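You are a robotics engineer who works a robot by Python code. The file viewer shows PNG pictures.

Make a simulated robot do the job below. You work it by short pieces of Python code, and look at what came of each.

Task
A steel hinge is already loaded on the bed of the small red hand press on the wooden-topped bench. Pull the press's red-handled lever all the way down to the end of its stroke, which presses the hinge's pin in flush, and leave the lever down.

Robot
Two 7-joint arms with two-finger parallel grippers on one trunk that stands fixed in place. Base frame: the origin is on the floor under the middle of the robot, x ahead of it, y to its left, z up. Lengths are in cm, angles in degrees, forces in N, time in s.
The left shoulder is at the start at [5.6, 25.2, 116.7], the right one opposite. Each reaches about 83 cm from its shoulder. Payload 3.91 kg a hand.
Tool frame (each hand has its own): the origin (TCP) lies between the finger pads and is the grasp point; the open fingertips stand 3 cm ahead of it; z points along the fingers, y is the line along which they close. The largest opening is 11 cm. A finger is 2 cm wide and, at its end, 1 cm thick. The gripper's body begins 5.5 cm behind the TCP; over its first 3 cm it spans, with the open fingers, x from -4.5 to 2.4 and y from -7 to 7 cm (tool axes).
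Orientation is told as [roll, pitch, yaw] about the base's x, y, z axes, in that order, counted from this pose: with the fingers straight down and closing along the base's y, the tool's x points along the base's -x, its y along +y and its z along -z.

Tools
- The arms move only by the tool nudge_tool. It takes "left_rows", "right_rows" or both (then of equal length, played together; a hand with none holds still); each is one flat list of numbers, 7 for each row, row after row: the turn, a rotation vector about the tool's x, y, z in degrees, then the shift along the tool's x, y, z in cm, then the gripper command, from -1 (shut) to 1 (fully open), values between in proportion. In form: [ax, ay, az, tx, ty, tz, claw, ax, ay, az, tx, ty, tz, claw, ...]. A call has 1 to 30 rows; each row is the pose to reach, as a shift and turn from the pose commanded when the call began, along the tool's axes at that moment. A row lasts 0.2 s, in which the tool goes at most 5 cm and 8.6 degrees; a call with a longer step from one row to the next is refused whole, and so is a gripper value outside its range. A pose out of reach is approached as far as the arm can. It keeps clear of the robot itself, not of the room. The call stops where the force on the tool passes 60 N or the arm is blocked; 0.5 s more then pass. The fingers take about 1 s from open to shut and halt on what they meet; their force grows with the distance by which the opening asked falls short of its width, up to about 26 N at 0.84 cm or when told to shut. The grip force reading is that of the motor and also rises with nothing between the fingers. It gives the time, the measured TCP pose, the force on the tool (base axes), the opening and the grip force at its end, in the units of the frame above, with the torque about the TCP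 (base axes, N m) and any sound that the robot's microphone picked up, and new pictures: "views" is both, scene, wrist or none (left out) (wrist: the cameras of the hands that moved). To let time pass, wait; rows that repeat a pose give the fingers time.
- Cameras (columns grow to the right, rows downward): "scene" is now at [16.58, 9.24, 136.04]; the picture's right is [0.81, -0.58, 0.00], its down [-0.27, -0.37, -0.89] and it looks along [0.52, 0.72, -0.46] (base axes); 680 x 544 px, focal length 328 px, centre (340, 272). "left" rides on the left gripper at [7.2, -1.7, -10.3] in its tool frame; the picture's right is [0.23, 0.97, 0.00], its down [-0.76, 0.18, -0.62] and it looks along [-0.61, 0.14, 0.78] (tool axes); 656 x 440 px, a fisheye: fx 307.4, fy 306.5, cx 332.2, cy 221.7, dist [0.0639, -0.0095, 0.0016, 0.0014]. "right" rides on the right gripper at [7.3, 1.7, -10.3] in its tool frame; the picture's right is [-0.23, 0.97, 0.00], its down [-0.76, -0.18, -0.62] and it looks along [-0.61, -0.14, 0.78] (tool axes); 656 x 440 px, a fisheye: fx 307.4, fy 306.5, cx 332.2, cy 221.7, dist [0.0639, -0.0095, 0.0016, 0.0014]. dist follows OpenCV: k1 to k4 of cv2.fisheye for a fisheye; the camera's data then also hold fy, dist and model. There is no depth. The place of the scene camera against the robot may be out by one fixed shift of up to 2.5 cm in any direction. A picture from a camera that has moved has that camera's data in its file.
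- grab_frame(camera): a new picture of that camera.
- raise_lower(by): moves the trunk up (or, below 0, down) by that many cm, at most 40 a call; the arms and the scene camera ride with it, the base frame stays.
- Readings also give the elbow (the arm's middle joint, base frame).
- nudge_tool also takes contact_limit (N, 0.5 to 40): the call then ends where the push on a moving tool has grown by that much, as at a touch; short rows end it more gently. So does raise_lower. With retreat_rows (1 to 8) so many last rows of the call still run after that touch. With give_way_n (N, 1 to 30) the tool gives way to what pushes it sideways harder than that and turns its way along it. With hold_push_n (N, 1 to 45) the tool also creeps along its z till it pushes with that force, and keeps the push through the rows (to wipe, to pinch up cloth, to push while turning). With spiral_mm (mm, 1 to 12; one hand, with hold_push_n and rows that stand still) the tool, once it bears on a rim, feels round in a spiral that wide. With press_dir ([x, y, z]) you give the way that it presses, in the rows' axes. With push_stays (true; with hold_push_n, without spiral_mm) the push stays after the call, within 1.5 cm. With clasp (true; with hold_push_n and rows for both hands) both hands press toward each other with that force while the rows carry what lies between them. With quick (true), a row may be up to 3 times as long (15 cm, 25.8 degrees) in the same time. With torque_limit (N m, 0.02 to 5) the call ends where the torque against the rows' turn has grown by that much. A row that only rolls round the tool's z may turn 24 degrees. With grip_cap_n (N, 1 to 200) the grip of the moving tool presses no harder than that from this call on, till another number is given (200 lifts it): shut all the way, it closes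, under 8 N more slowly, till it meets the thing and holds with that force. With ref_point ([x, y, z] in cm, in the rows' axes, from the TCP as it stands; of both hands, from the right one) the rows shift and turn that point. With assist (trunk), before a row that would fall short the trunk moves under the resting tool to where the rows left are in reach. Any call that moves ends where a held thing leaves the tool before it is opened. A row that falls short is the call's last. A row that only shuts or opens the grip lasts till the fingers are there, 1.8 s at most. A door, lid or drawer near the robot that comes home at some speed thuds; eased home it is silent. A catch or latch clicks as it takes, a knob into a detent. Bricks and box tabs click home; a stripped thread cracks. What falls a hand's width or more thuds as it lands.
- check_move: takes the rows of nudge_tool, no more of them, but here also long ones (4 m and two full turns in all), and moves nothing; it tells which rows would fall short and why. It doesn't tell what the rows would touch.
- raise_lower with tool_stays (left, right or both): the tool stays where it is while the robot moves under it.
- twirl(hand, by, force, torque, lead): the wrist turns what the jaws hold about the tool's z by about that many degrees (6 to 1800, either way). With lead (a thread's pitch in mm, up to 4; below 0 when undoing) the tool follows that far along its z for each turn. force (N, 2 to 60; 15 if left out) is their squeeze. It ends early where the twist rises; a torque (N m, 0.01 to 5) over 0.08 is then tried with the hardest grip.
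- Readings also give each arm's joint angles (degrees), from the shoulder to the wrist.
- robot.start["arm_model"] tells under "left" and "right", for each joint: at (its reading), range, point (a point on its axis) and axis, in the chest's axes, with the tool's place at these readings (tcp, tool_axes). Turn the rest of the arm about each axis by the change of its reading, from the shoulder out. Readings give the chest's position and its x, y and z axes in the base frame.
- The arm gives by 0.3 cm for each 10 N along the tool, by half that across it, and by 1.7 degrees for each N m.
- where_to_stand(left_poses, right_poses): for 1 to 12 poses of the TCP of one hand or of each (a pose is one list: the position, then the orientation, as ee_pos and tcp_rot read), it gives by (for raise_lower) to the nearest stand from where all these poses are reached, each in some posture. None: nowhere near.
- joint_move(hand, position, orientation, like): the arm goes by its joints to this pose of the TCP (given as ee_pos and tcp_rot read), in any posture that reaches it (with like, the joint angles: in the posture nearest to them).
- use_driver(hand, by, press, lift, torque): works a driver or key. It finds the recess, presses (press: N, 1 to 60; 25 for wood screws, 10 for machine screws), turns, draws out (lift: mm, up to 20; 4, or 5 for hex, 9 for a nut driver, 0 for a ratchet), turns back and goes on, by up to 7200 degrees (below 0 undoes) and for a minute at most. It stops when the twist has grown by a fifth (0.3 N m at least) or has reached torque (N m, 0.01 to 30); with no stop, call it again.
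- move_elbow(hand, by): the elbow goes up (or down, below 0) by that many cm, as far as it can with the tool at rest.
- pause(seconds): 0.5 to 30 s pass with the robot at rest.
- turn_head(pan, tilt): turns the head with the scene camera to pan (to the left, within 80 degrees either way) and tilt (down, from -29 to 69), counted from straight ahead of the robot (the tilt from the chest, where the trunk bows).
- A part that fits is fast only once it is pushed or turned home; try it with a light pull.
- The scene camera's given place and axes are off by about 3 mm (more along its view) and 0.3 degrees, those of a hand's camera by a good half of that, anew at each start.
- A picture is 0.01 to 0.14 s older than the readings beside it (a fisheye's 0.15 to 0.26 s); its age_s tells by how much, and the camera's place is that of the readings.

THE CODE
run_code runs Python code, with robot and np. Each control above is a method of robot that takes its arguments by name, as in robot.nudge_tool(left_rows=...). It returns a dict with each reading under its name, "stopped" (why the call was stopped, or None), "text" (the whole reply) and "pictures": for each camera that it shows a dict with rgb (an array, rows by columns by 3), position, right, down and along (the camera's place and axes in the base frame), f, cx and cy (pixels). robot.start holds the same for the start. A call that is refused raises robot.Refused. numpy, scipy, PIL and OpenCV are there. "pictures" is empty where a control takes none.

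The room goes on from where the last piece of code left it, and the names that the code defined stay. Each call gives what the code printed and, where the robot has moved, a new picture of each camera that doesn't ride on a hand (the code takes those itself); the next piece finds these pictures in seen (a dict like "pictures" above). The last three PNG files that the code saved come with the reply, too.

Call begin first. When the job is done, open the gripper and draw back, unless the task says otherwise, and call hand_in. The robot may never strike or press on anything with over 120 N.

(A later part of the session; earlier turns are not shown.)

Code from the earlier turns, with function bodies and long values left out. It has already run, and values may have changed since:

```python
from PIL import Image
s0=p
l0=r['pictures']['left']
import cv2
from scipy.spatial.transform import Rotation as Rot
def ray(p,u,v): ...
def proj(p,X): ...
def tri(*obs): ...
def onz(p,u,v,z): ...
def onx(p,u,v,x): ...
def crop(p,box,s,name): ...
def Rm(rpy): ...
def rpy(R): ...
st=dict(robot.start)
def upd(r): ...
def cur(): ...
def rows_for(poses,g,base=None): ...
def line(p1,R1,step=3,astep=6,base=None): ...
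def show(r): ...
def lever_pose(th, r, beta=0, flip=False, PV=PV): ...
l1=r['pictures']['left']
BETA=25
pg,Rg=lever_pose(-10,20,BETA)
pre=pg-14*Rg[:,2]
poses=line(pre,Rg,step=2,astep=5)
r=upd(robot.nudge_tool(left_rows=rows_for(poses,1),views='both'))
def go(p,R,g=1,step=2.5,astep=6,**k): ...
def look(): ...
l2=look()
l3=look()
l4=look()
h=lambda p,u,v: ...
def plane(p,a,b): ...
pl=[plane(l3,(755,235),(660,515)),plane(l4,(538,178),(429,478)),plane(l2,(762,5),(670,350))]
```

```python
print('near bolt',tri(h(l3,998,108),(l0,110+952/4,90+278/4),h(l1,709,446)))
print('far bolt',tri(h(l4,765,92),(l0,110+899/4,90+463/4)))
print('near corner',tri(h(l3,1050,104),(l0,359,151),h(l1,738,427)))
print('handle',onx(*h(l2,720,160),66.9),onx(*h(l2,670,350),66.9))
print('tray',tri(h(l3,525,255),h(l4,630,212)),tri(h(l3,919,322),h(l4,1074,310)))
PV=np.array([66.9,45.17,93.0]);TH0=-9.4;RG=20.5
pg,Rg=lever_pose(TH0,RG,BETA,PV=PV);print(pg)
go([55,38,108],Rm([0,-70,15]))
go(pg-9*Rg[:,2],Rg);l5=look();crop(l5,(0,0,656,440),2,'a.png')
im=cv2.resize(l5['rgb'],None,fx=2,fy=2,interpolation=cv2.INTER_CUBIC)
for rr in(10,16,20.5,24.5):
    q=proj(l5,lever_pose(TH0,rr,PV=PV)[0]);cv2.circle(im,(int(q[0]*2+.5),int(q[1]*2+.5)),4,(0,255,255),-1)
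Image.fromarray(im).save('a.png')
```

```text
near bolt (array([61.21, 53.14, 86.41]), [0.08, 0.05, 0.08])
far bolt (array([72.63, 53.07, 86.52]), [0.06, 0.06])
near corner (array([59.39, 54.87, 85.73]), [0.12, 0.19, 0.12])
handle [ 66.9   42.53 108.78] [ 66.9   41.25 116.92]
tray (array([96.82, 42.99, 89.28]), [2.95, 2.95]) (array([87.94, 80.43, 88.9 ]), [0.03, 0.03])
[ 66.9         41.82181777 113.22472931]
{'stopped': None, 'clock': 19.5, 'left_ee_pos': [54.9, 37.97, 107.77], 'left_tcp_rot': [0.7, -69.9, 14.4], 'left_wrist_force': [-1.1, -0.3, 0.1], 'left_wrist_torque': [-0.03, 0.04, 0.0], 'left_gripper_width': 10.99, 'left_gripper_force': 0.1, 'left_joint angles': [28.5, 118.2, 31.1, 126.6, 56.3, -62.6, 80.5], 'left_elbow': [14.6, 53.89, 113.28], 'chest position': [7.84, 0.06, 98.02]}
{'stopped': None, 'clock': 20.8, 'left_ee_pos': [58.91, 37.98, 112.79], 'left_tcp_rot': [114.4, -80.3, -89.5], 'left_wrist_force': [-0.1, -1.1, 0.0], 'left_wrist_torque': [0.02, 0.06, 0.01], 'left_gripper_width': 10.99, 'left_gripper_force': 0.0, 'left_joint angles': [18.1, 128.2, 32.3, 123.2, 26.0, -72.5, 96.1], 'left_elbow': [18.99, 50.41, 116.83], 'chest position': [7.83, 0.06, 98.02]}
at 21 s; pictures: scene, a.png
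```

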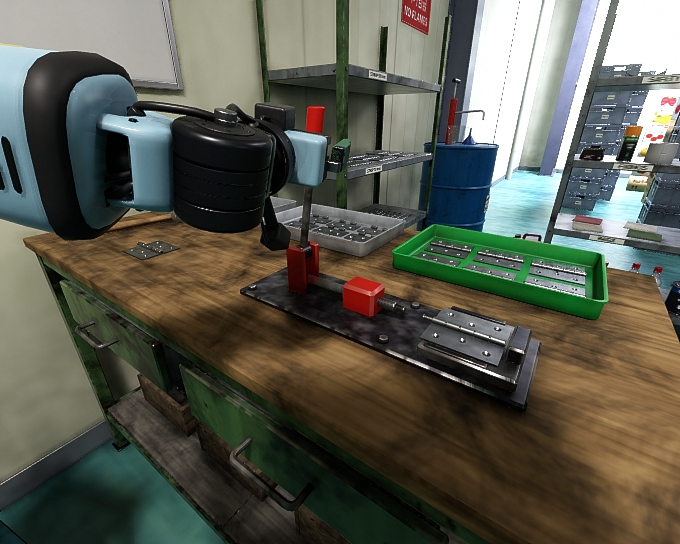

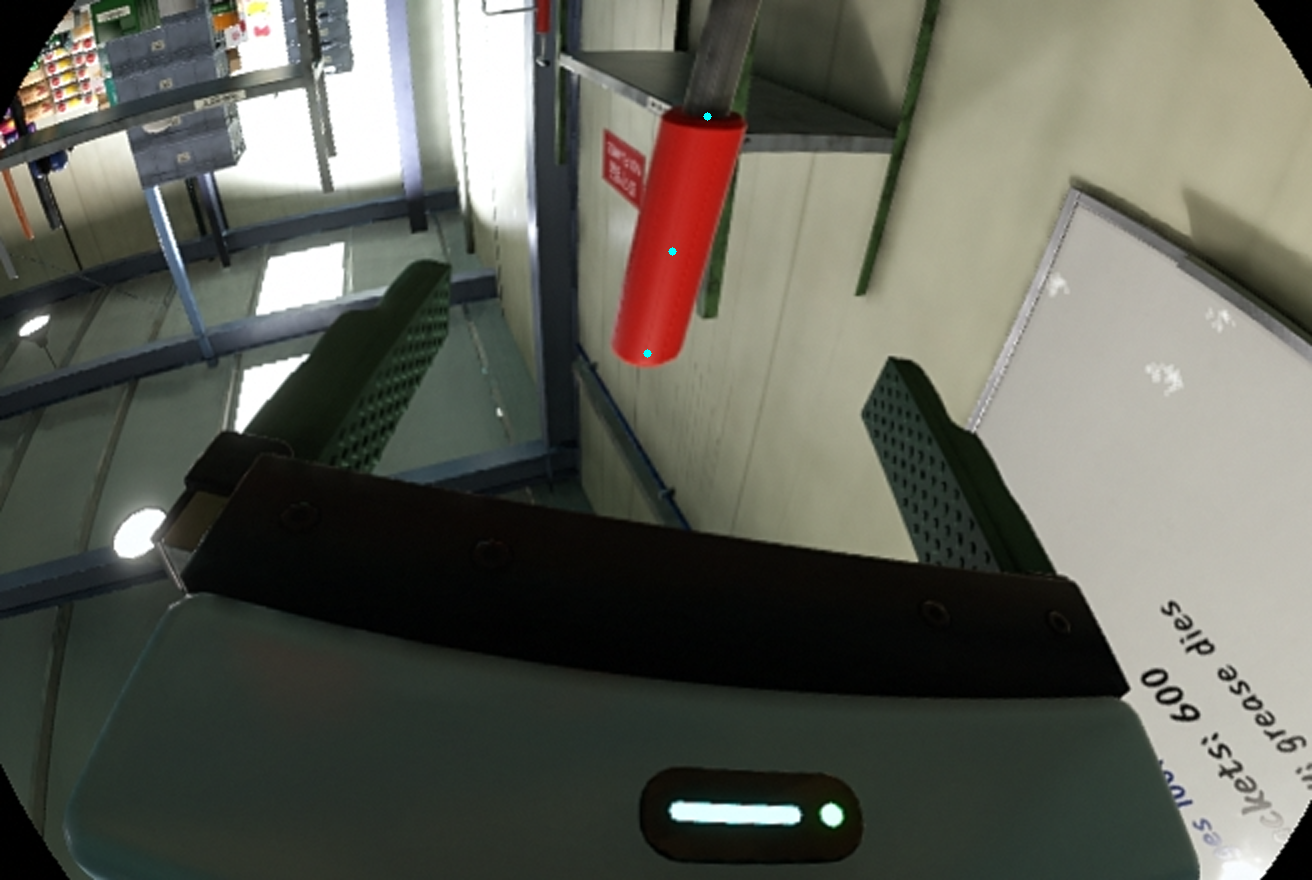

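```python
r=go(pg,Rg,step=1.5,contact_limit=10)
if not r['stopped']:
    r=upd(robot.nudge_tool(left_rows=[0,0,0,0,0,0,-1]*3,views='both'));show(r)
    crop(r['pictures']['left'],(0,0,656,440),2,'a.png')
    r=upd(robot.pause(seconds=0.6));show(r)
```

```text
{'stopped': None, 'clock': 25.4, 'left_ee_pos': [66.87, 41.93, 113.31], 'left_tcp_rot': [115.7, -80.8, -91.0], 'left_wrist_force': [-0.6, -0.8, -0.1], 'left_wrist_torque': [0.0, 0.0, 0.01], 'left_gripper_width': 10.99, 'left_gripper_force': 0.0, 'left_joint angles': [8.3, 131.5, 33.8, 104.7, 22.9, -59.9, 96.6], 'left_elbow': [22.91, 49.06, 116.14], 'chest position': [7.83, 0.06, 98.02]}
{'stopped': None, 'clock': 26.9, 'left_ee_pos': [66.9, 41.96, 113.31], 'left_tcp_rot': [116.4, -81.0, -91.3], 'left_wrist_force': [1.8, 0.0, 0.3], 'left_wrist_torque': [-0.08, -0.06, 0.02], 'left_gripper_width': 2.57, 'left_gripper_force': 26.0, 'left_joint angles': [8.2, 131.4, 33.8, 104.7, 22.9, -59.9, 96.7], 'left_elbow': [22.62, 49.17, 116.08], 'chest position': [7.85, 0.05, 98.02]}
{'stopped': None, 'clock': 27.5, 'left_ee_pos': [66.9, 41.96, 113.31], 'left_tcp_rot': [116.4, -81.0, -91.3], 'left_wrist_force': [2.3, -0.6, 0.5], 'left_wrist_torque': [-0.1, -0.04, 0.02], 'left_gripper_width': 2.57, 'left_gripper_force': 26.2, 'left_joint angles': [8.2, 131.4, 33.8, 104.7, 22.9, -59.9, 96.7], 'left_elbow': [22.62, 49.17, 116.08], 'chest position': [7.85, 0.05, 98.02]}
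at 28 s; pictures: scene, a.png
```

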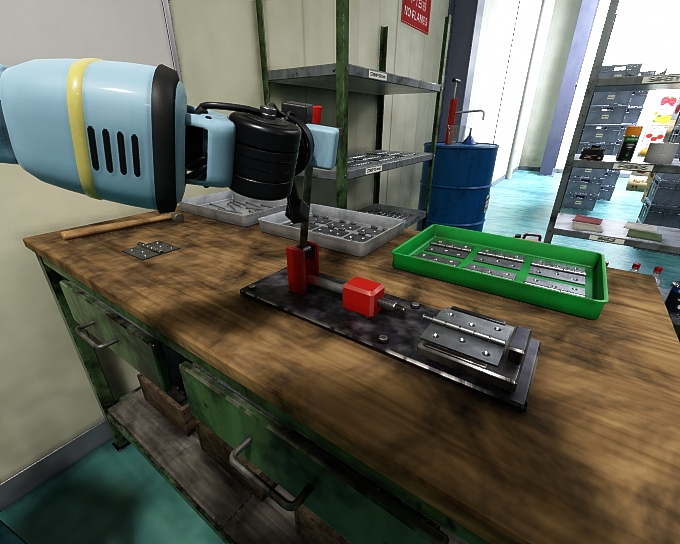

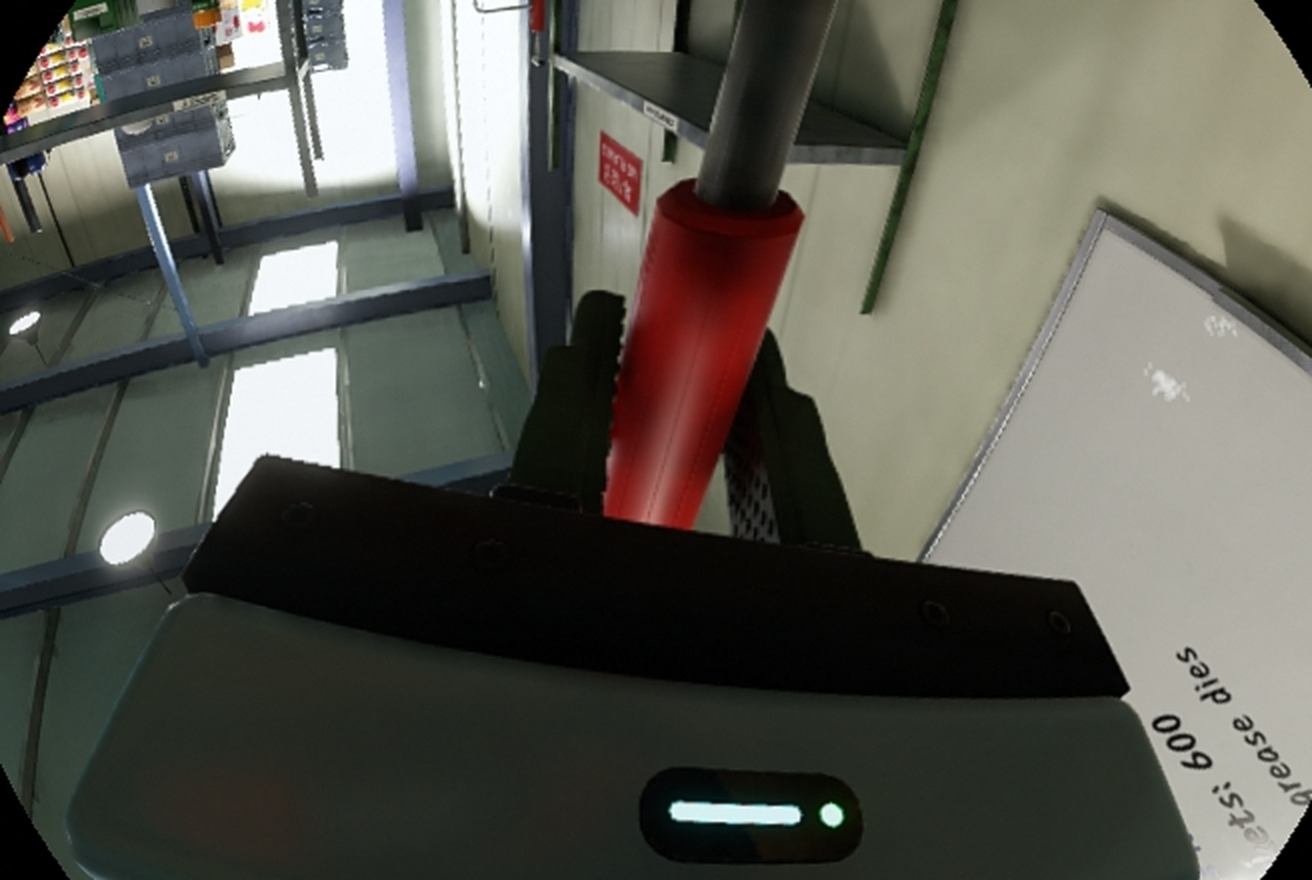

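```python
def ang():
    p,R=cur();d=p-PV;return np.degrees(np.arctan2(d[1],d[2])),np.hypot(d[1],d[2])
def arc(d,step=2,**k):
    p,R=cur();n=int(np.ceil(abs(d)/step));poses=[]
    for i in range(1,n+1):
        Q=Rot.from_euler('x',-d*i/n,degrees=True).as_matrix();poses.append((PV+Q@(p-PV),Q@R))
    r=upd(robot.nudge_tool(left_rows=rows_for(poses,-1),**k));show(r);rep();return r
def rep():
    a,rr=ang();t=np.radians(a);F=np.array(st['left_wrist_force'])
    print('angle %.1f r %.2f  Ftan %.1f Frad %.1f Fx %.1f'%(a,rr,F@[0,np.cos(t),-np.sin(t)],F@[0,np.sin(t),np.cos(t)],F[0]))
def ram(name='a.png'):
    p=robot.grab_frame(camera='scene')['pictures']['scene'];crop(p,(280,230,550,410),4,name);return p
rep()
r=arc(12,contact_limit=15);ram()
```

```text
angle -9.0 r 20.56  Ftan -0.5 Frad 0.6 Fx 2.3
{'stopped': None, 'clock': 29.6, 'left_ee_pos': [66.96, 46.24, 113.35], 'left_tcp_rot': [-68.4, -86.8, 93.4], 'left_wrist_force': [1.1, -3.5, -1.3], 'left_wrist_torque': [-0.32, -0.07, 0.05], 'left_gripper_width': 2.57, 'left_gripper_force': 26.1, 'left_joint angles': [9.4, 126.4, 35.2, 100.5, 29.9, -53.7, 97.1], 'left_elbow': [21.49, 51.12, 114.49], 'chest position': [7.85, 0.02, 98.02]}
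angle 3.0 r 20.38  Ftan -3.4 Frad -1.5 Fx 1.1
at 30 s; pictures: scene, a.png
```

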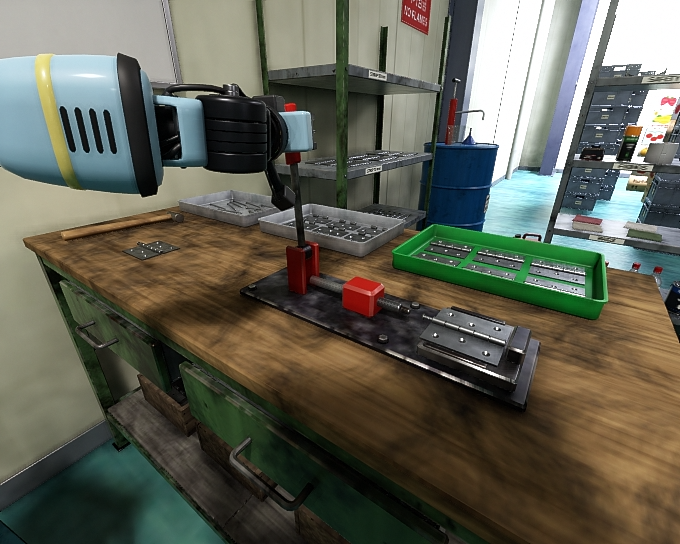

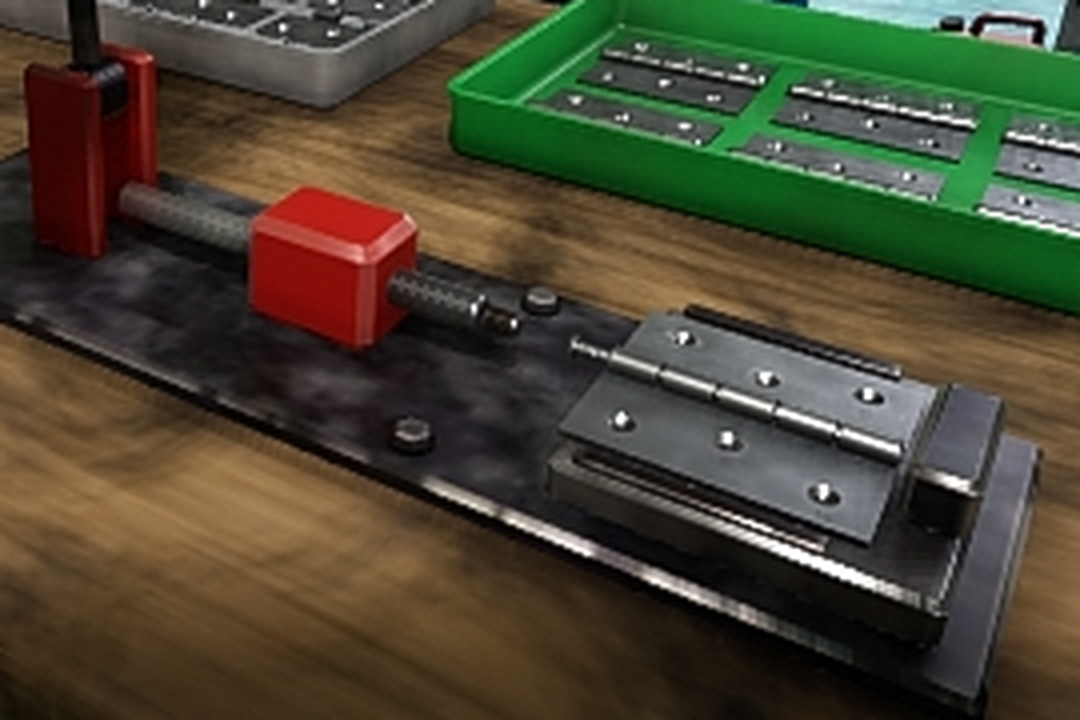

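```python
r=arc(20,contact_limit=15)
if not r['stopped']: r=arc(20,contact_limit=15)
ram()
```

```text
{'stopped': None, 'clock': 32.9, 'left_ee_pos': [66.93, 53.02, 111.79], 'left_tcp_rot': [-65.5, -66.6, 90.3], 'left_wrist_force': [-0.6, -3.9, -2.1], 'left_wrist_torque': [-0.35, 0.01, -0.04], 'left_gripper_width': 2.57, 'left_gripper_force': 26.4, 'left_joint angles': [9.6, 119.4, 36.4, 92.4, 43.7, -44.0, 96.1], 'left_elbow': [19.95, 53.3, 111.67], 'chest position': [7.86, 0.03, 98.02]}
angle 22.7 r 20.36  Ftan -2.8 Frad -3.4 Fx -0.6
{'stopped': "stopped in row 10 (left hand): the force on the tool changed by as much as was asked; the commanded pose now lies on the row's line, as far along as the tool got", 'clock': 36.2, 'left_ee_pos': [66.99, 57.29, 109.29], 'left_tcp_rot': [-65.1, -51.2, 89.3], 'left_wrist_force': [-0.8, -3.9, 4.2], 'left_wrist_torque': [0.02, 0.21, -0.06], 'left_gripper_width': 2.57, 'left_gripper_force': 25.9, 'left_joint angles': [8.4, 115.6, 36.6, 85.7, 58.0, -36.8, 92.4], 'left_elbow': [19.22, 54.3, 109.76], 'chest position': [7.84, -0.05, 98.17]}
angle 36.6 r 20.30  Ftan -5.6 Frad 1.0 Fx -0.8
at 36 s; pictures: scene, a.png
```

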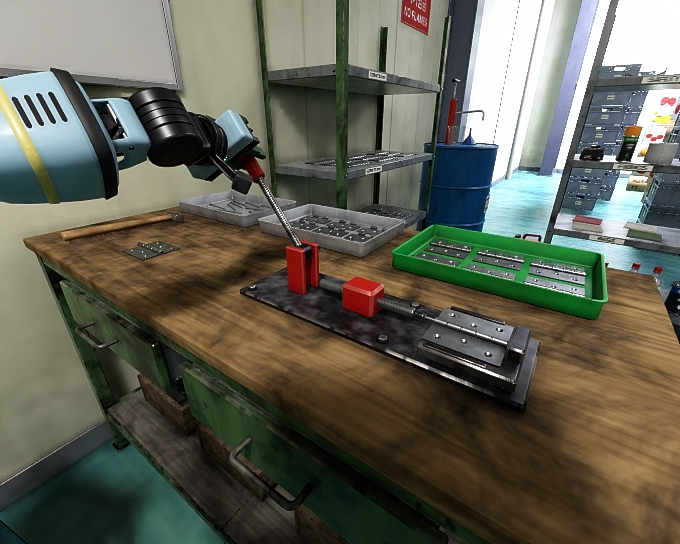

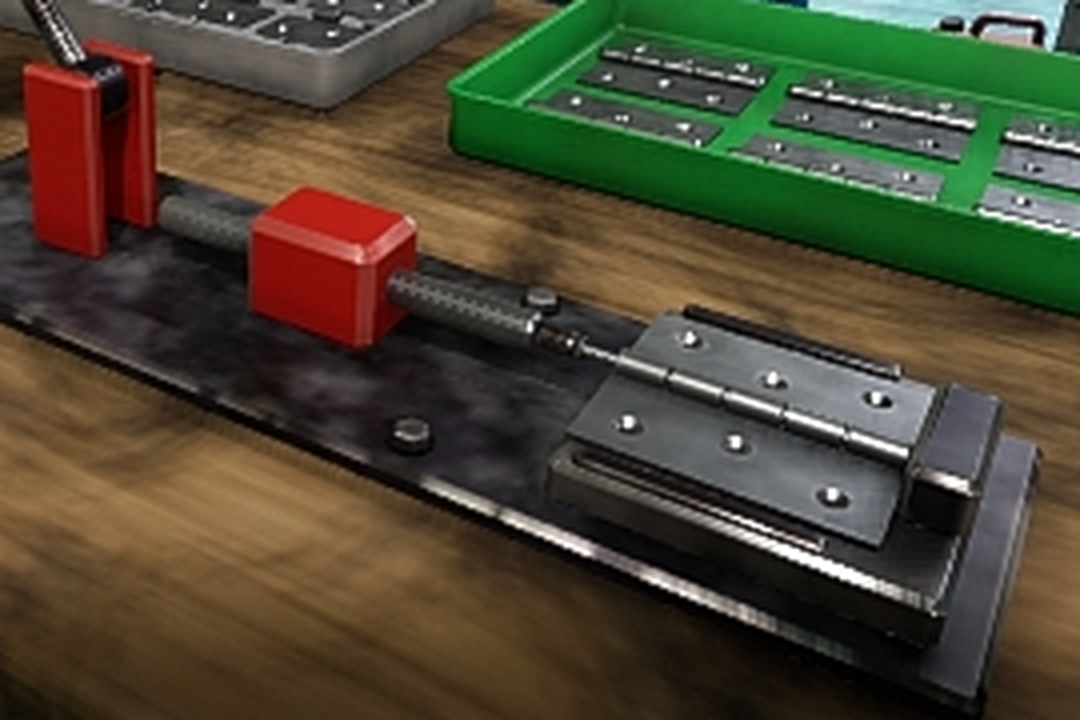

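```python
r=arc(10,step=1,contact_limit=38)
ram()
crop(robot.grab_frame(camera='left')['pictures']['left'],(0,0,656,440),1,'b.png')
```

```text
{'stopped': None, 'clock': 38.6, 'left_ee_pos': [66.96, 58.93, 107.85], 'left_tcp_rot': [-65.9, -42.5, 88.7], 'left_wrist_force': [0.7, -19.0, 12.9], 'left_wrist_torque': [0.46, 0.21, -0.15], 'left_gripper_width': 2.62, 'left_gripper_force': 26.2, 'left_joint angles': [7.0, 113.7, 37.1, 81.9, 68.3, -32.7, 88.3], 'left_elbow': [19.12, 55.01, 108.38], 'chest position': [7.79, -0.38, 98.12]}
angle 42.8 r 20.25  Ftan -22.7 Frad -3.5 Fx 0.7
at 39 s; pictures: scene, a.png, b.png
```

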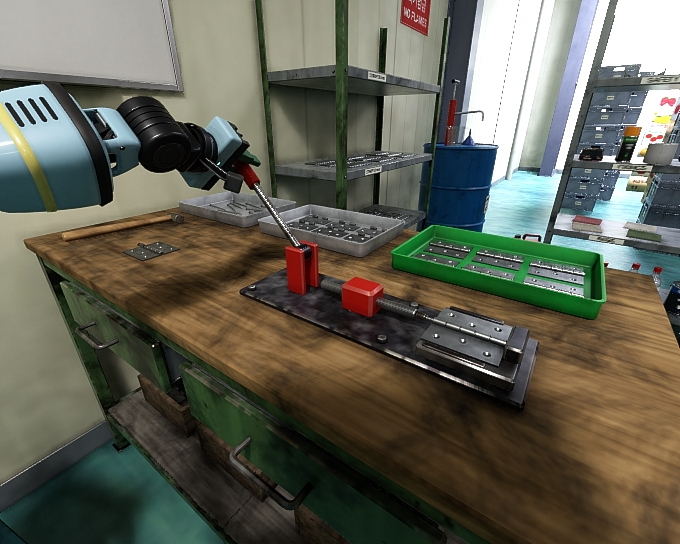

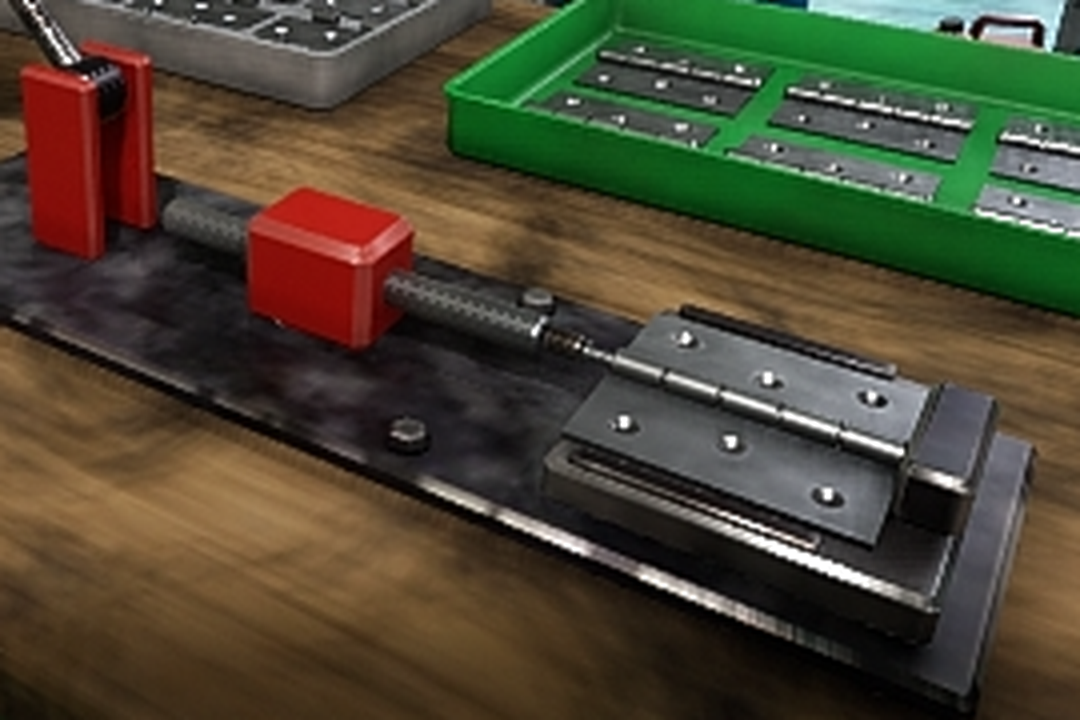

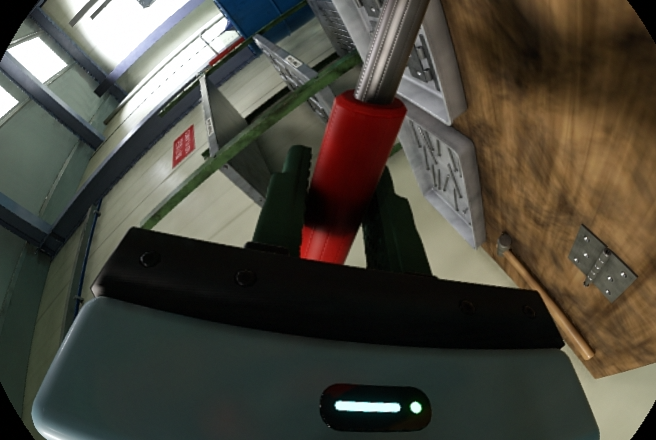

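```python
for i in range(3):
    r=arc(7,step=1,contact_limit=22)
    F=np.linalg.norm(st['left_wrist_force'])
    if r['stopped'] or F>38: break
ram()
crop(robot.grab_frame(camera='left')['pictures']['left'],(0,0,656,440),1,'b.png')
```

```text
{'stopped': None, 'clock': 40.5, 'left_ee_pos': [66.94, 60.68, 105.99], 'left_tcp_rot': [-66.2, -35.5, 89.0], 'left_wrist_force': [0.4, -22.6, 9.1], 'left_wrist_torque': [0.57, 0.14, -0.17], 'left_gripper_width': 2.69, 'left_gripper_force': 26.5, 'left_joint angles': [4.9, 112.1, 37.6, 78.7, 76.7, -30.0, 85.0], 'left_elbow': [19.11, 55.31, 107.96], 'chest position': [7.79, -0.39, 98.12]}
angle 50.1 r 20.23  Ftan -21.5 Frad -11.5 Fx 0.4
{'stopped': None, 'clock': 42.4, 'left_ee_pos': [66.94, 61.96, 103.93], 'left_tcp_rot': [-66.5, -28.6, 89.3], 'left_wrist_force': [0.0, -21.8, 10.6], 'left_wrist_torque': [0.6, 0.13, -0.23], 'left_gripper_width': 2.69, 'left_gripper_force': 25.5, 'left_joint angles': [2.2, 110.8, 38.7, 75.9, 85.2, -28.0, 81.6], 'left_elbow': [19.16, 55.88, 106.64], 'chest position': [7.8, -0.41, 98.12]}
angle 56.9 r 20.03  Ftan -20.8 Frad -12.5 Fx 0.0
{'stopped': "stopped in row 7 (left hand): the force on the tool changed by as much as was asked; the commanded pose now lies on the row's line, as far along as the tool got", 'clock': 44.6, 'left_ee_pos': [67.07, 62.25, 103.7], 'left_tcp_rot': [-68.3, -23.7, 88.5], 'left_wrist_force': [-6.2, -11.4, 4.0], 'left_wrist_torque': [0.58, 0.06, -0.13], 'left_gripper_width': 2.75, 'left_gripper_force': 25.9, 'left_joint angles': [0.3, 109.8, 40.9, 74.1, 93.9, -26.5, 76.1], 'left_elbow': [19.16, 56.16, 106.01], 'chest position': [7.71, -0.27, 98.16]}
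angle 57.9 r 20.15  Ftan -9.4 Frad -7.5 Fx -6.2
at 45 s; pictures: scene, a.png, b.png
```

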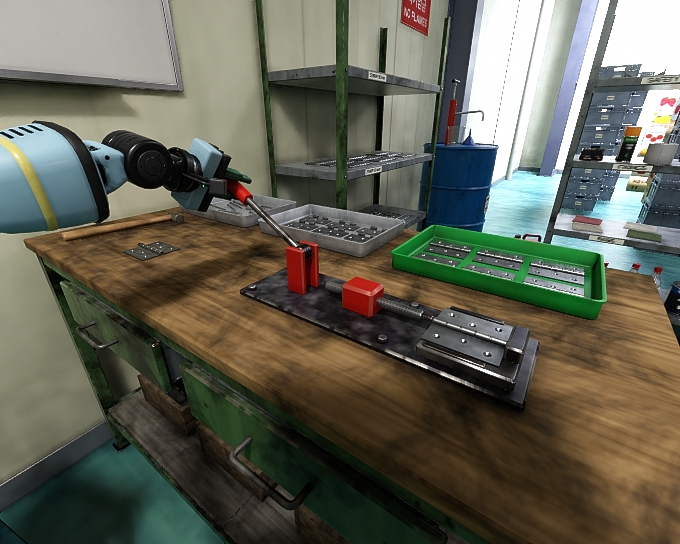

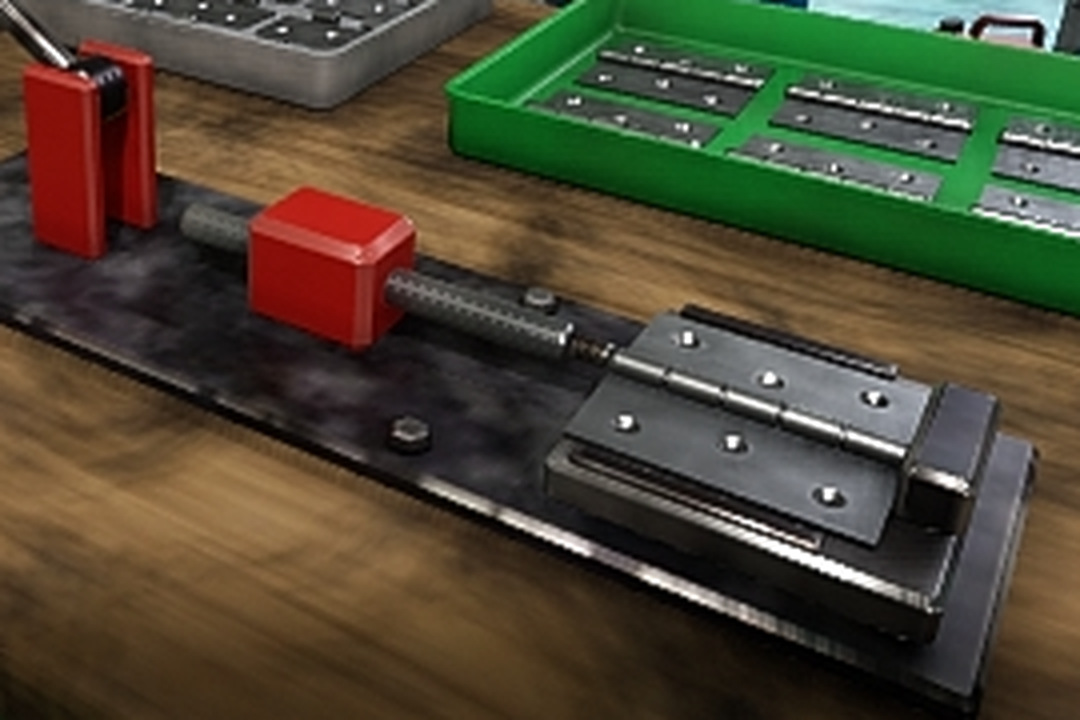

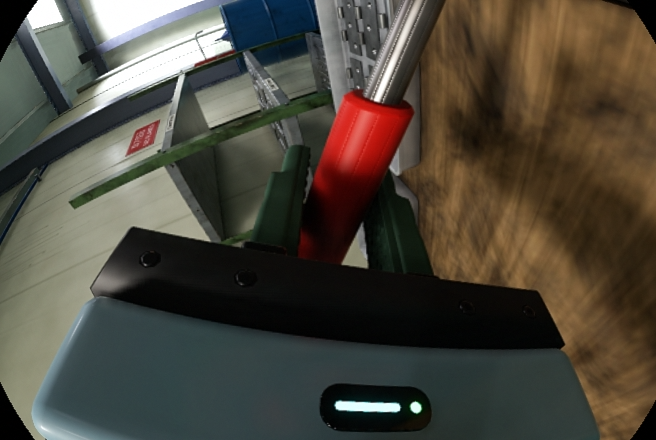

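```python
a,rr=ang();p,R=cur()
pt,Rt=lever_pose(a+1,rr,BETA,PV=PV)
print(Rot.from_matrix(R.T@Rt).as_rotvec(degrees=True))
r=upd(robot.nudge_tool(left_rows=rows_for(line(p+np.array([-0.1,-0.1,-0.05]),Rt,astep=1.5),-1)));show(r);rep()
sA=robot.grab_frame(camera='scene')['pictures']['scene'];crop(sA,(400,295,470,340),14,'a.png')
```

```text
[-3.98568049 -4.14368556  6.23497474]
{'stopped': None, 'clock': 46.2, 'left_ee_pos': [67.14, 62.29, 103.78], 'left_tcp_rot': [-65.4, -30.5, 90.5], 'left_wrist_force': [0.0, -7.2, 9.1], 'left_wrist_torque': [0.31, -0.16, -0.15], 'left_gripper_width': 2.57, 'left_gripper_force': 25.8, 'left_joint angles': [3.1, 111.9, 36.8, 76.3, 80.8, -28.9, 85.8], 'left_elbow': [19.26, 55.38, 107.19], 'chest position': [7.76, -0.19, 98.08]}
angle 57.8 r 20.23  Ftan -11.5 Frad -1.2 Fx 0.0
at 46 s; pictures: scene, a.png
```

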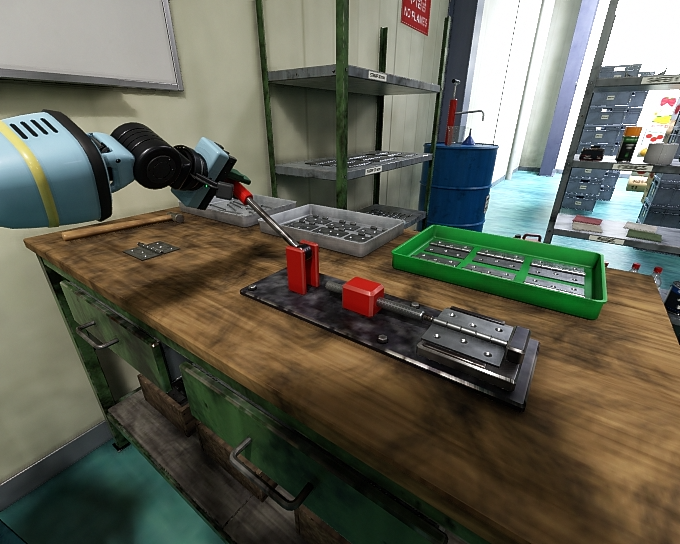

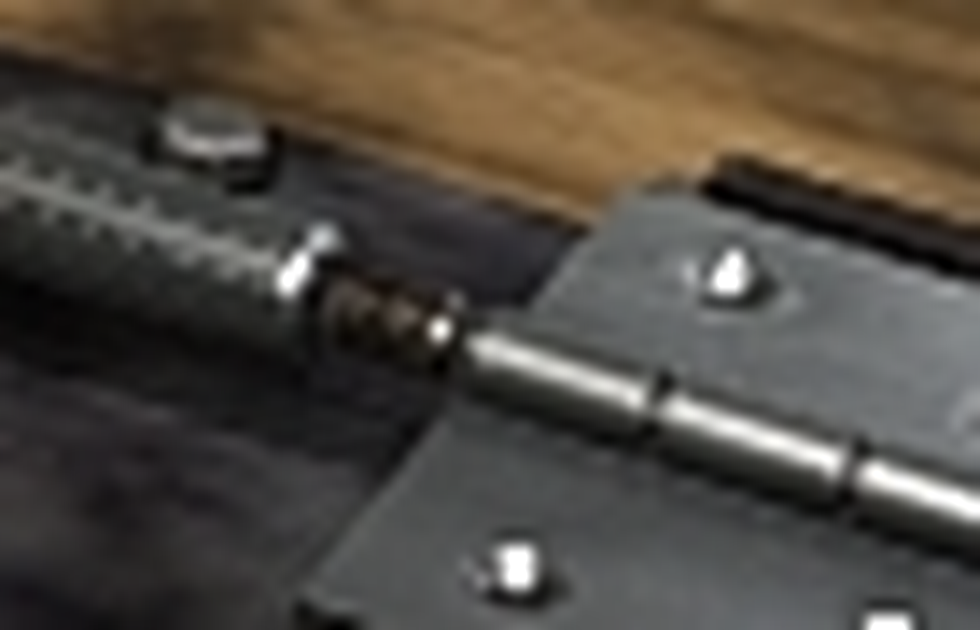

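```python
def lever_ang_img(p):
    im=p['rgb'].astype(int)
    m=(im[...,0]>110)&(im[...,0]>3*im[...,1])&(im[...,0]>3*im[...,2]);m[:170]=0;m[230:]=0;m[:,:200]=0;m[:,275:]=0
    v,u=np.nonzero(m);return onx(p,u.mean(),v.mean(),68.6),len(u)
for i in range(12):
    a,rr=ang();t=np.radians(a);p,R=cur();tg=np.array([0,np.cos(t),-np.sin(t)])
    r=upd(robot.nudge_tool(left_rows=rows_for([(p+tg*0.15,R),(p+tg*0.3,R),(p+tg*0.3,R),(p+tg*0.3,R)],-1)))
    print(r['stopped'],r['left_ee_pos'],r['left_gripper_width'],[l for l in r['text'].split('\n') if 'sound' in l or 'heard' in l],end=' ');rep()
    if r['stopped'] or np.linalg.norm(r['left_wrist_force'])>45: break
sB=robot.grab_frame(camera='scene')['pictures']['scene'];crop(sB,(400,295,470,340),14,'a.png')
crop(robot.grab_frame(camera='left')['pictures']['left'],(0,0,656,440),1,'b.png')
print(lever_ang_img(sA),lever_ang_img(sB))
```

```text
None [67.14, 62.3, 103.77] 2.57 [] angle 57.8 r 20.23  Ftan -14.9 Frad -1.9 Fx -0.1
None [67.14, 62.31, 103.76] 2.57 [] angle 57.9 r 20.24  Ftan -16.9 Frad -1.9 Fx -1.6
None [67.15, 62.32, 103.74] 2.57 [] angle 57.9 r 20.24  Ftan -20.9 Frad -3.1 Fx -3.0
None [67.16, 62.33, 103.73] 2.56 [] angle 58.0 r 20.24  Ftan -24.7 Frad -2.4 Fx 1.0
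None [67.12, 62.41, 103.78] 2.56 [] angle 58.0 r 20.33  Ftan -27.9 Frad -1.2 Fx 0.9
None [67.13, 62.42, 103.76] 2.56 [] angle 58.0 r 20.33  Ftan -30.6 Frad -1.9 Fx 0.0
None [67.14, 62.43, 103.75] 2.56 [] angle 58.1 r 20.33  Ftan -34.2 Frad -0.4 Fx 1.7
None [67.14, 62.44, 103.73] 2.56 [] angle 58.1 r 20.33  Ftan -35.2 Frad -0.6 Fx 1.8
None [67.12, 62.37, 103.73] 2.56 [] angle 58.0 r 20.27  Ftan -41.2 Frad -1.4 Fx 1.9
None [67.12, 62.37, 103.72] 2.56 [] angle 58.1 r 20.27  Ftan -41.7 Frad -1.6 Fx 2.3
None [67.13, 62.39, 103.7] 2.57 [] angle 58.1 r 20.27  Ftan -46.9 Frad 0.5 Fx 6.4
(array([ 68.6 ,  59.39, 102.03]), 85) (array([ 68.6 ,  59.6 , 102.02]), 98)
at 56 s; pictures: scene, a.png, b.png
```

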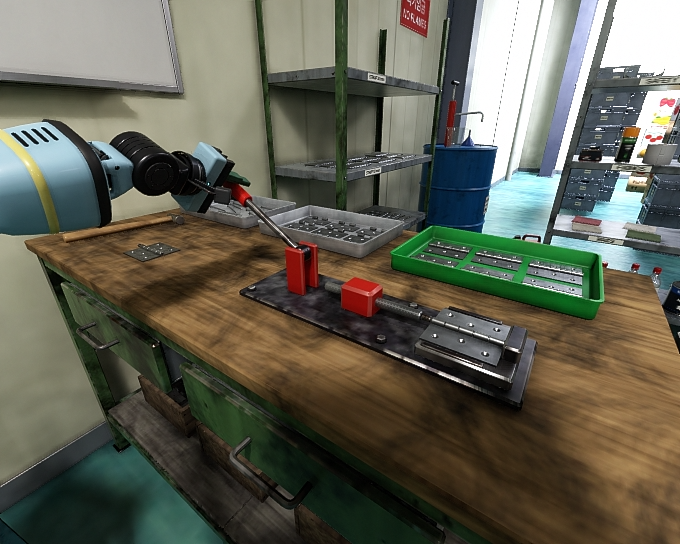

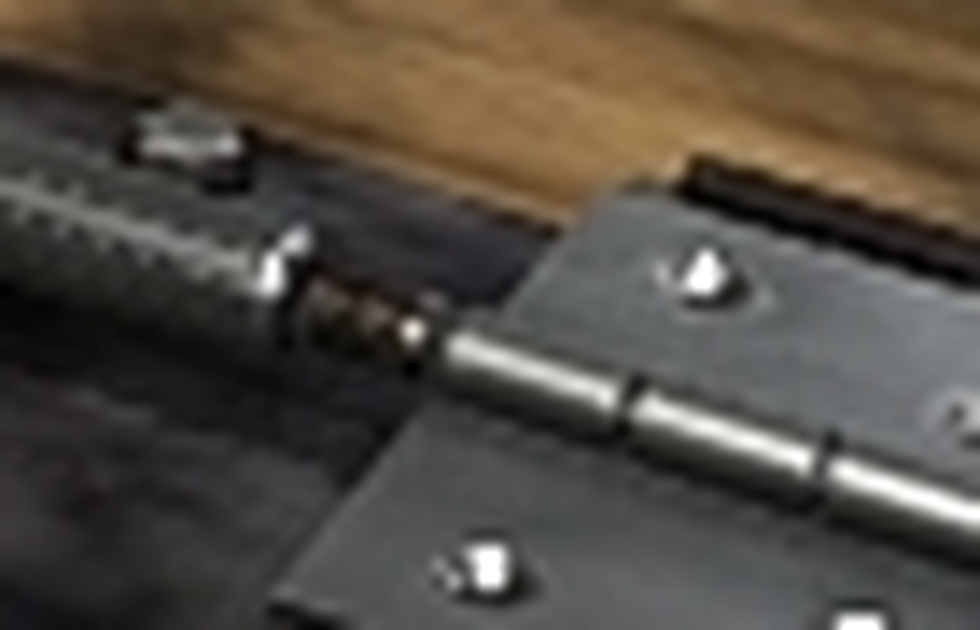

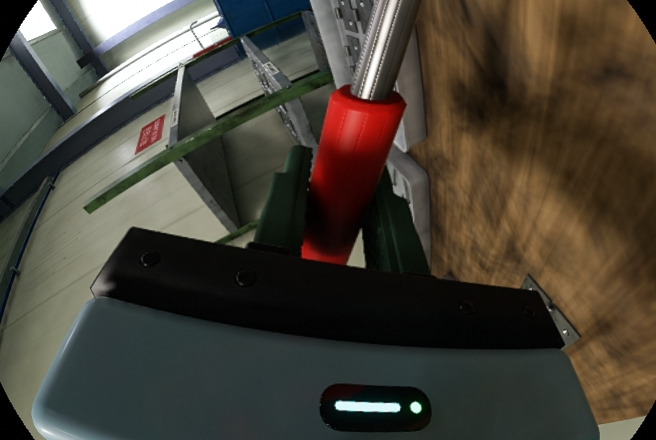

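```python
def Ft():
    a,_=ang();t=np.radians(a);return np.array(st['left_wrist_force'])@[0,np.cos(t),-np.sin(t)]
for i in range(12):
    f=-Ft()
    if f<6: break
    d=min(1.2,max(0.15,(f-4)/18))
    a,rr=ang();t=np.radians(a);p,R=cur();tg=np.array([0,np.cos(t),-np.sin(t)])
    r=upd(robot.nudge_tool(left_rows=rows_for([(p-tg*d/2,R)]+[(p-tg*d,R)]*3,-1)));print(round(d,2),r['left_ee_pos'],end=' ');rep()
r=upd(robot.nudge_tool(left_rows=[0,0,0,0,0,0,-0.4]*2+[0,0,0,0,0,0,0.2]*2));show(r);rep()
sC=robot.grab_frame(camera='scene')['pictures']['scene'];crop(sC,(400,295,470,340),14,'a.png')
crop(look(),(0,0,656,440),1,'b.png')
```

```text
1.2 [67.12, 62.36, 103.75] angle 58.0 r 20.27  Ftan -32.1 Frad 0.5 Fx 3.4
1.2 [67.17, 62.47, 103.76] angle 58.1 r 20.37  Ftan -19.3 Frad -0.4 Fx -1.2
0.85 [67.19, 62.44, 103.81] angle 58.0 r 20.37  Ftan -9.8 Frad -3.6 Fx -2.5
0.32 [67.08, 62.36, 103.91] angle 57.6 r 20.36  Ftan -7.7 Frad -2.9 Fx -1.4
0.2 [67.08, 62.35, 103.92] angle 57.6 r 20.36  Ftan -3.4 Frad -1.6 Fx -0.1
{'stopped': None, 'clock': 62.5, 'left_ee_pos': [67.12, 62.38, 103.87], 'left_tcp_rot': [-65.0, -30.6, 90.3], 'left_wrist_force': [-0.2, -0.1, -0.1], 'left_wrist_torque': [-0.03, -0.01, -0.01], 'left_gripper_width': 6.56, 'left_gripper_force': 0.1, 'left_joint angles': [3.3, 112.2, 36.5, 76.3, 80.7, -29.1, 85.9], 'left_elbow': [19.26, 55.21, 107.31], 'chest position': [7.82, -0.09, 98.04]}
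angle 57.7 r 20.36  Ftan 0.0 Frad -0.1 Fx -0.2
at 63 s; pictures: scene, a.png, b.png
```

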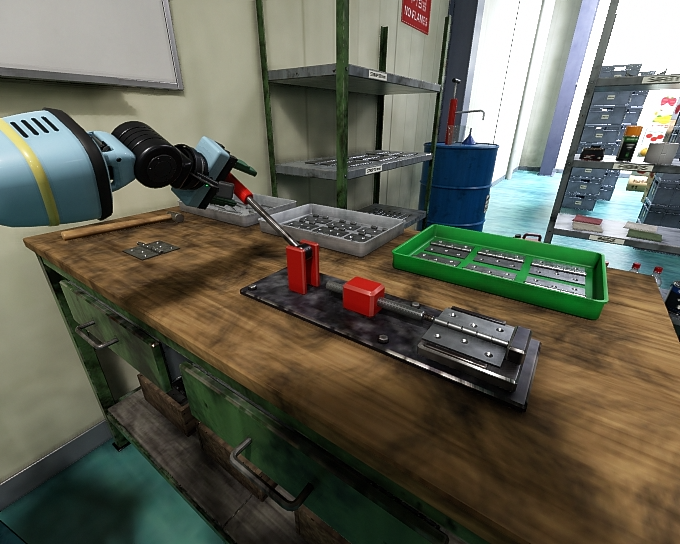

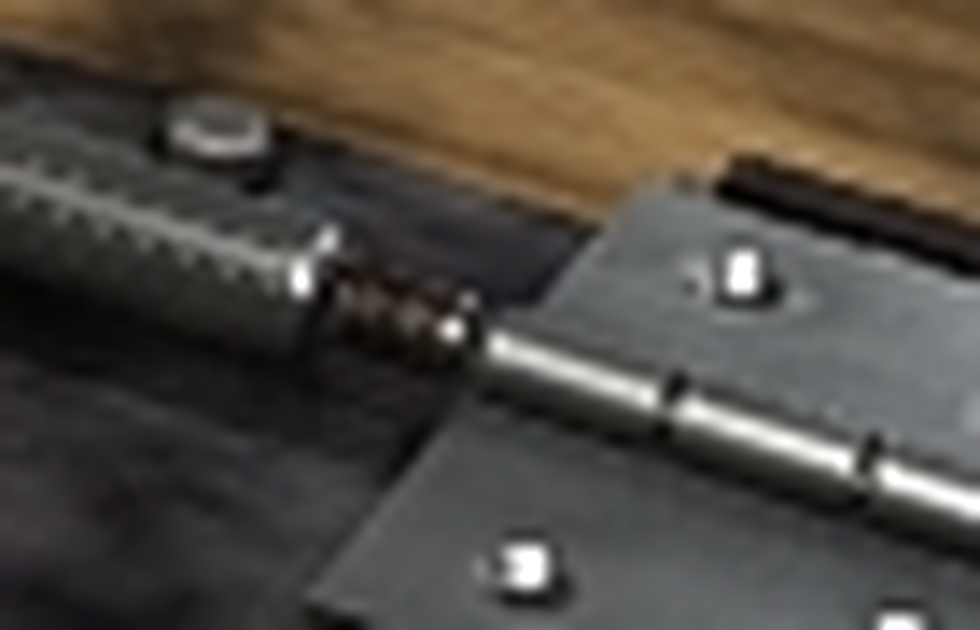

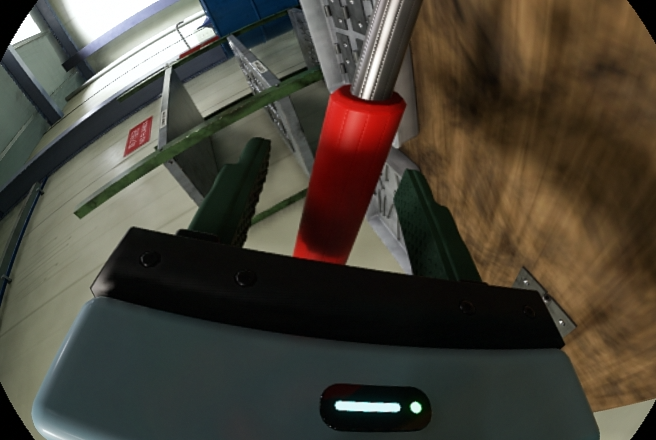

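```python
p,R=cur()
go(p-13*R[:,2],R,g=0.6,step=1.5)
l6=look()
print('pin',tri((sC,434,320),(s0,555,420)),onx(sC,434,320,68.6),'block top',onx(sC,363,283,68.6))
r=go([52,42,110],Rm([0,-50,5]))
if r: r=go([56,20,106],Rm([0,-40,-10]))
l7=look();crop(l7,(0,0,656,440),2,'a.png')
```

```text
{'stopped': None, 'clock': 65.3, 'left_ee_pos': [55.39, 59.67, 108.5], 'left_tcp_rot': [-64.4, -29.6, 90.7], 'left_wrist_force': [0.8, 0.1, 0.1], 'left_wrist_torque': [0.02, -0.06, 0.06], 'left_gripper_width': 8.73, 'left_gripper_force': 0.1, 'left_joint angles': [29.3, 91.6, 40.0, 100.1, 68.7, -58.8, 84.7], 'left_elbow': [12.06, 58.31, 99.25], 'chest position': [7.83, -0.09, 98.04]}
pin (array([68.89, 18.93, 87.54]), [0.03, 0.03]) [68.6  18.88 87.7 ] block top [68.6  31.55 90.31]
{'stopped': None, 'clock': 68.5, 'left_ee_pos': [51.84, 41.89, 109.88], 'left_tcp_rot': [0.0, -50.4, 4.5], 'left_wrist_force': [-0.1, 0.5, 0.0], 'left_wrist_torque': [0.0, -0.02, -0.02], 'left_gripper_width': 10.96, 'left_gripper_force': 0.1, 'left_joint angles': [29.0, 109.6, 42.6, 112.2, 90.1, -72.2, 40.9], 'left_elbow': [13.63, 55.91, 109.41], 'chest position': [7.83, -0.09, 97.99]}
{'stopped': None, 'clock': 71.0, 'left_ee_pos': [55.99, 20.15, 105.77], 'left_tcp_rot': [-0.2, -39.8, -9.6], 'left_wrist_force': [-0.5, 0.6, 0.8], 'left_wrist_torque': [-0.01, 0.01, 0.0], 'left_gripper_width': 10.96, 'left_gripper_force': 0.1, 'left_joint angles': [10.5, 139.4, 52.2, 109.5, 104.5, -58.7, 51.1], 'left_elbow': [23.07, 45.04, 119.82], 'chest position': [7.82, -0.07, 98.04]}
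at 71 s; pictures: scene, a.png
```

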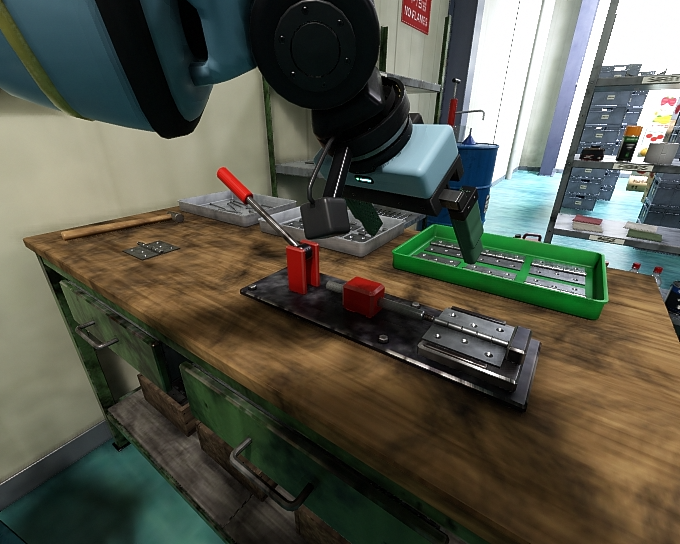

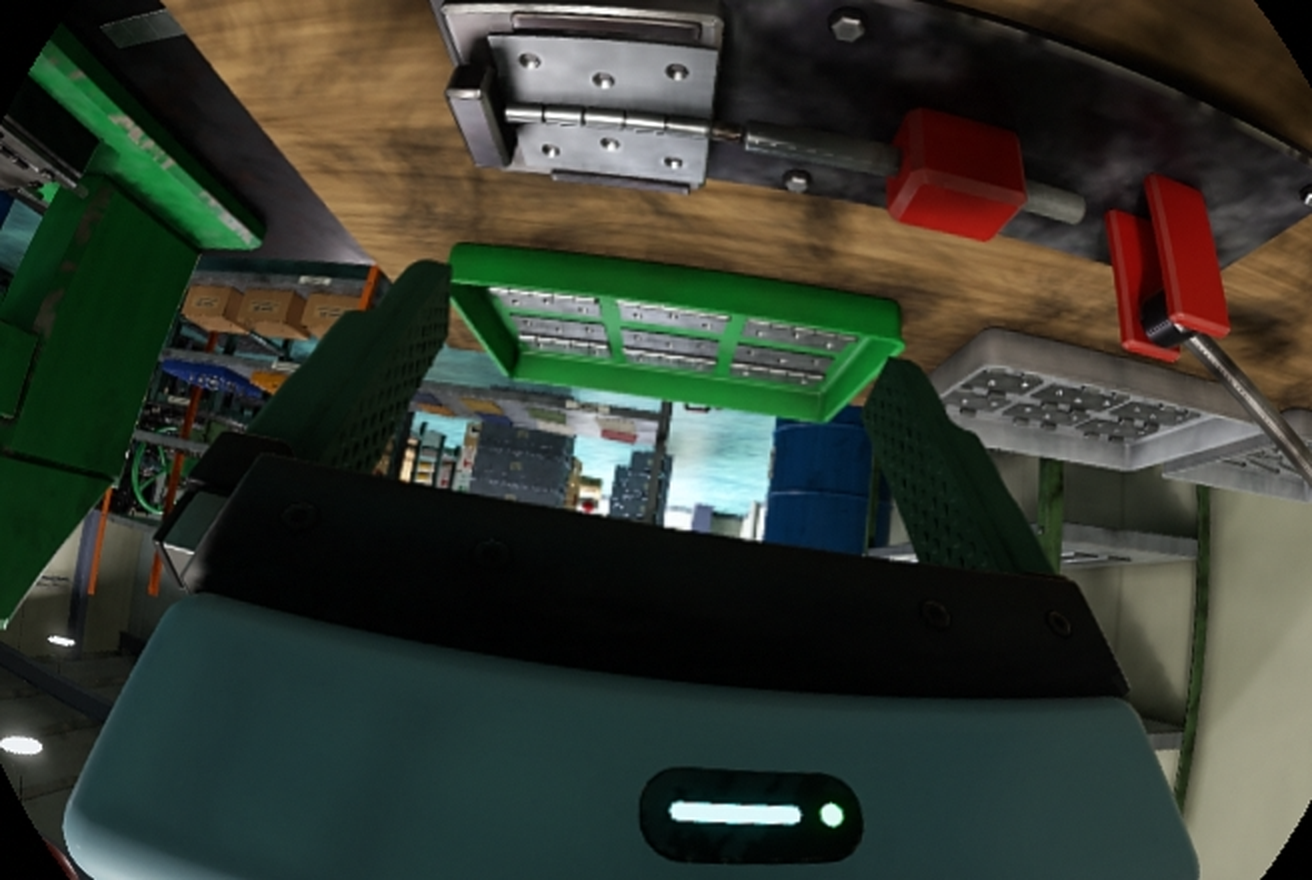

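```python
Pn=onx(*h(l7,712,131),67.0);print(Pn)
r=go([64,Pn[1]+0.5,97.5],Rm([0,-28,-8]),step=1.5,contact_limit=8)
l8=look();u,v=proj(l8,Pn);u=int(u);v=int(v)
crop(l8,(u-50,v-30,u+50,v+30),11,'a.png');crop(l8,(0,0,656,440),2,'b.png')
print(np.linalg.norm(Pn-l8['position']))
```

```text
[67.   19.98 88.62]
{'stopped': None, 'clock': 76.9, 'left_ee_pos': [64.13, 20.53, 97.74], 'left_tcp_rot': [0.1, -28.0, -8.3], 'left_wrist_force': [1.0, 0.5, -0.1], 'left_wrist_torque': [-0.02, 0.0, -0.02], 'left_gripper_width': 10.96, 'left_gripper_force': 0.0, 'left_joint angles': [-12.2, 144.7, 61.2, 90.6, 103.4, -65.9, 42.4], 'left_elbow': [32.42, 42.4, 114.44], 'chest position': [7.84, -0.09, 97.99]}
20.55888615659904
at 77 s; pictures: scene, a.png, b.png
```

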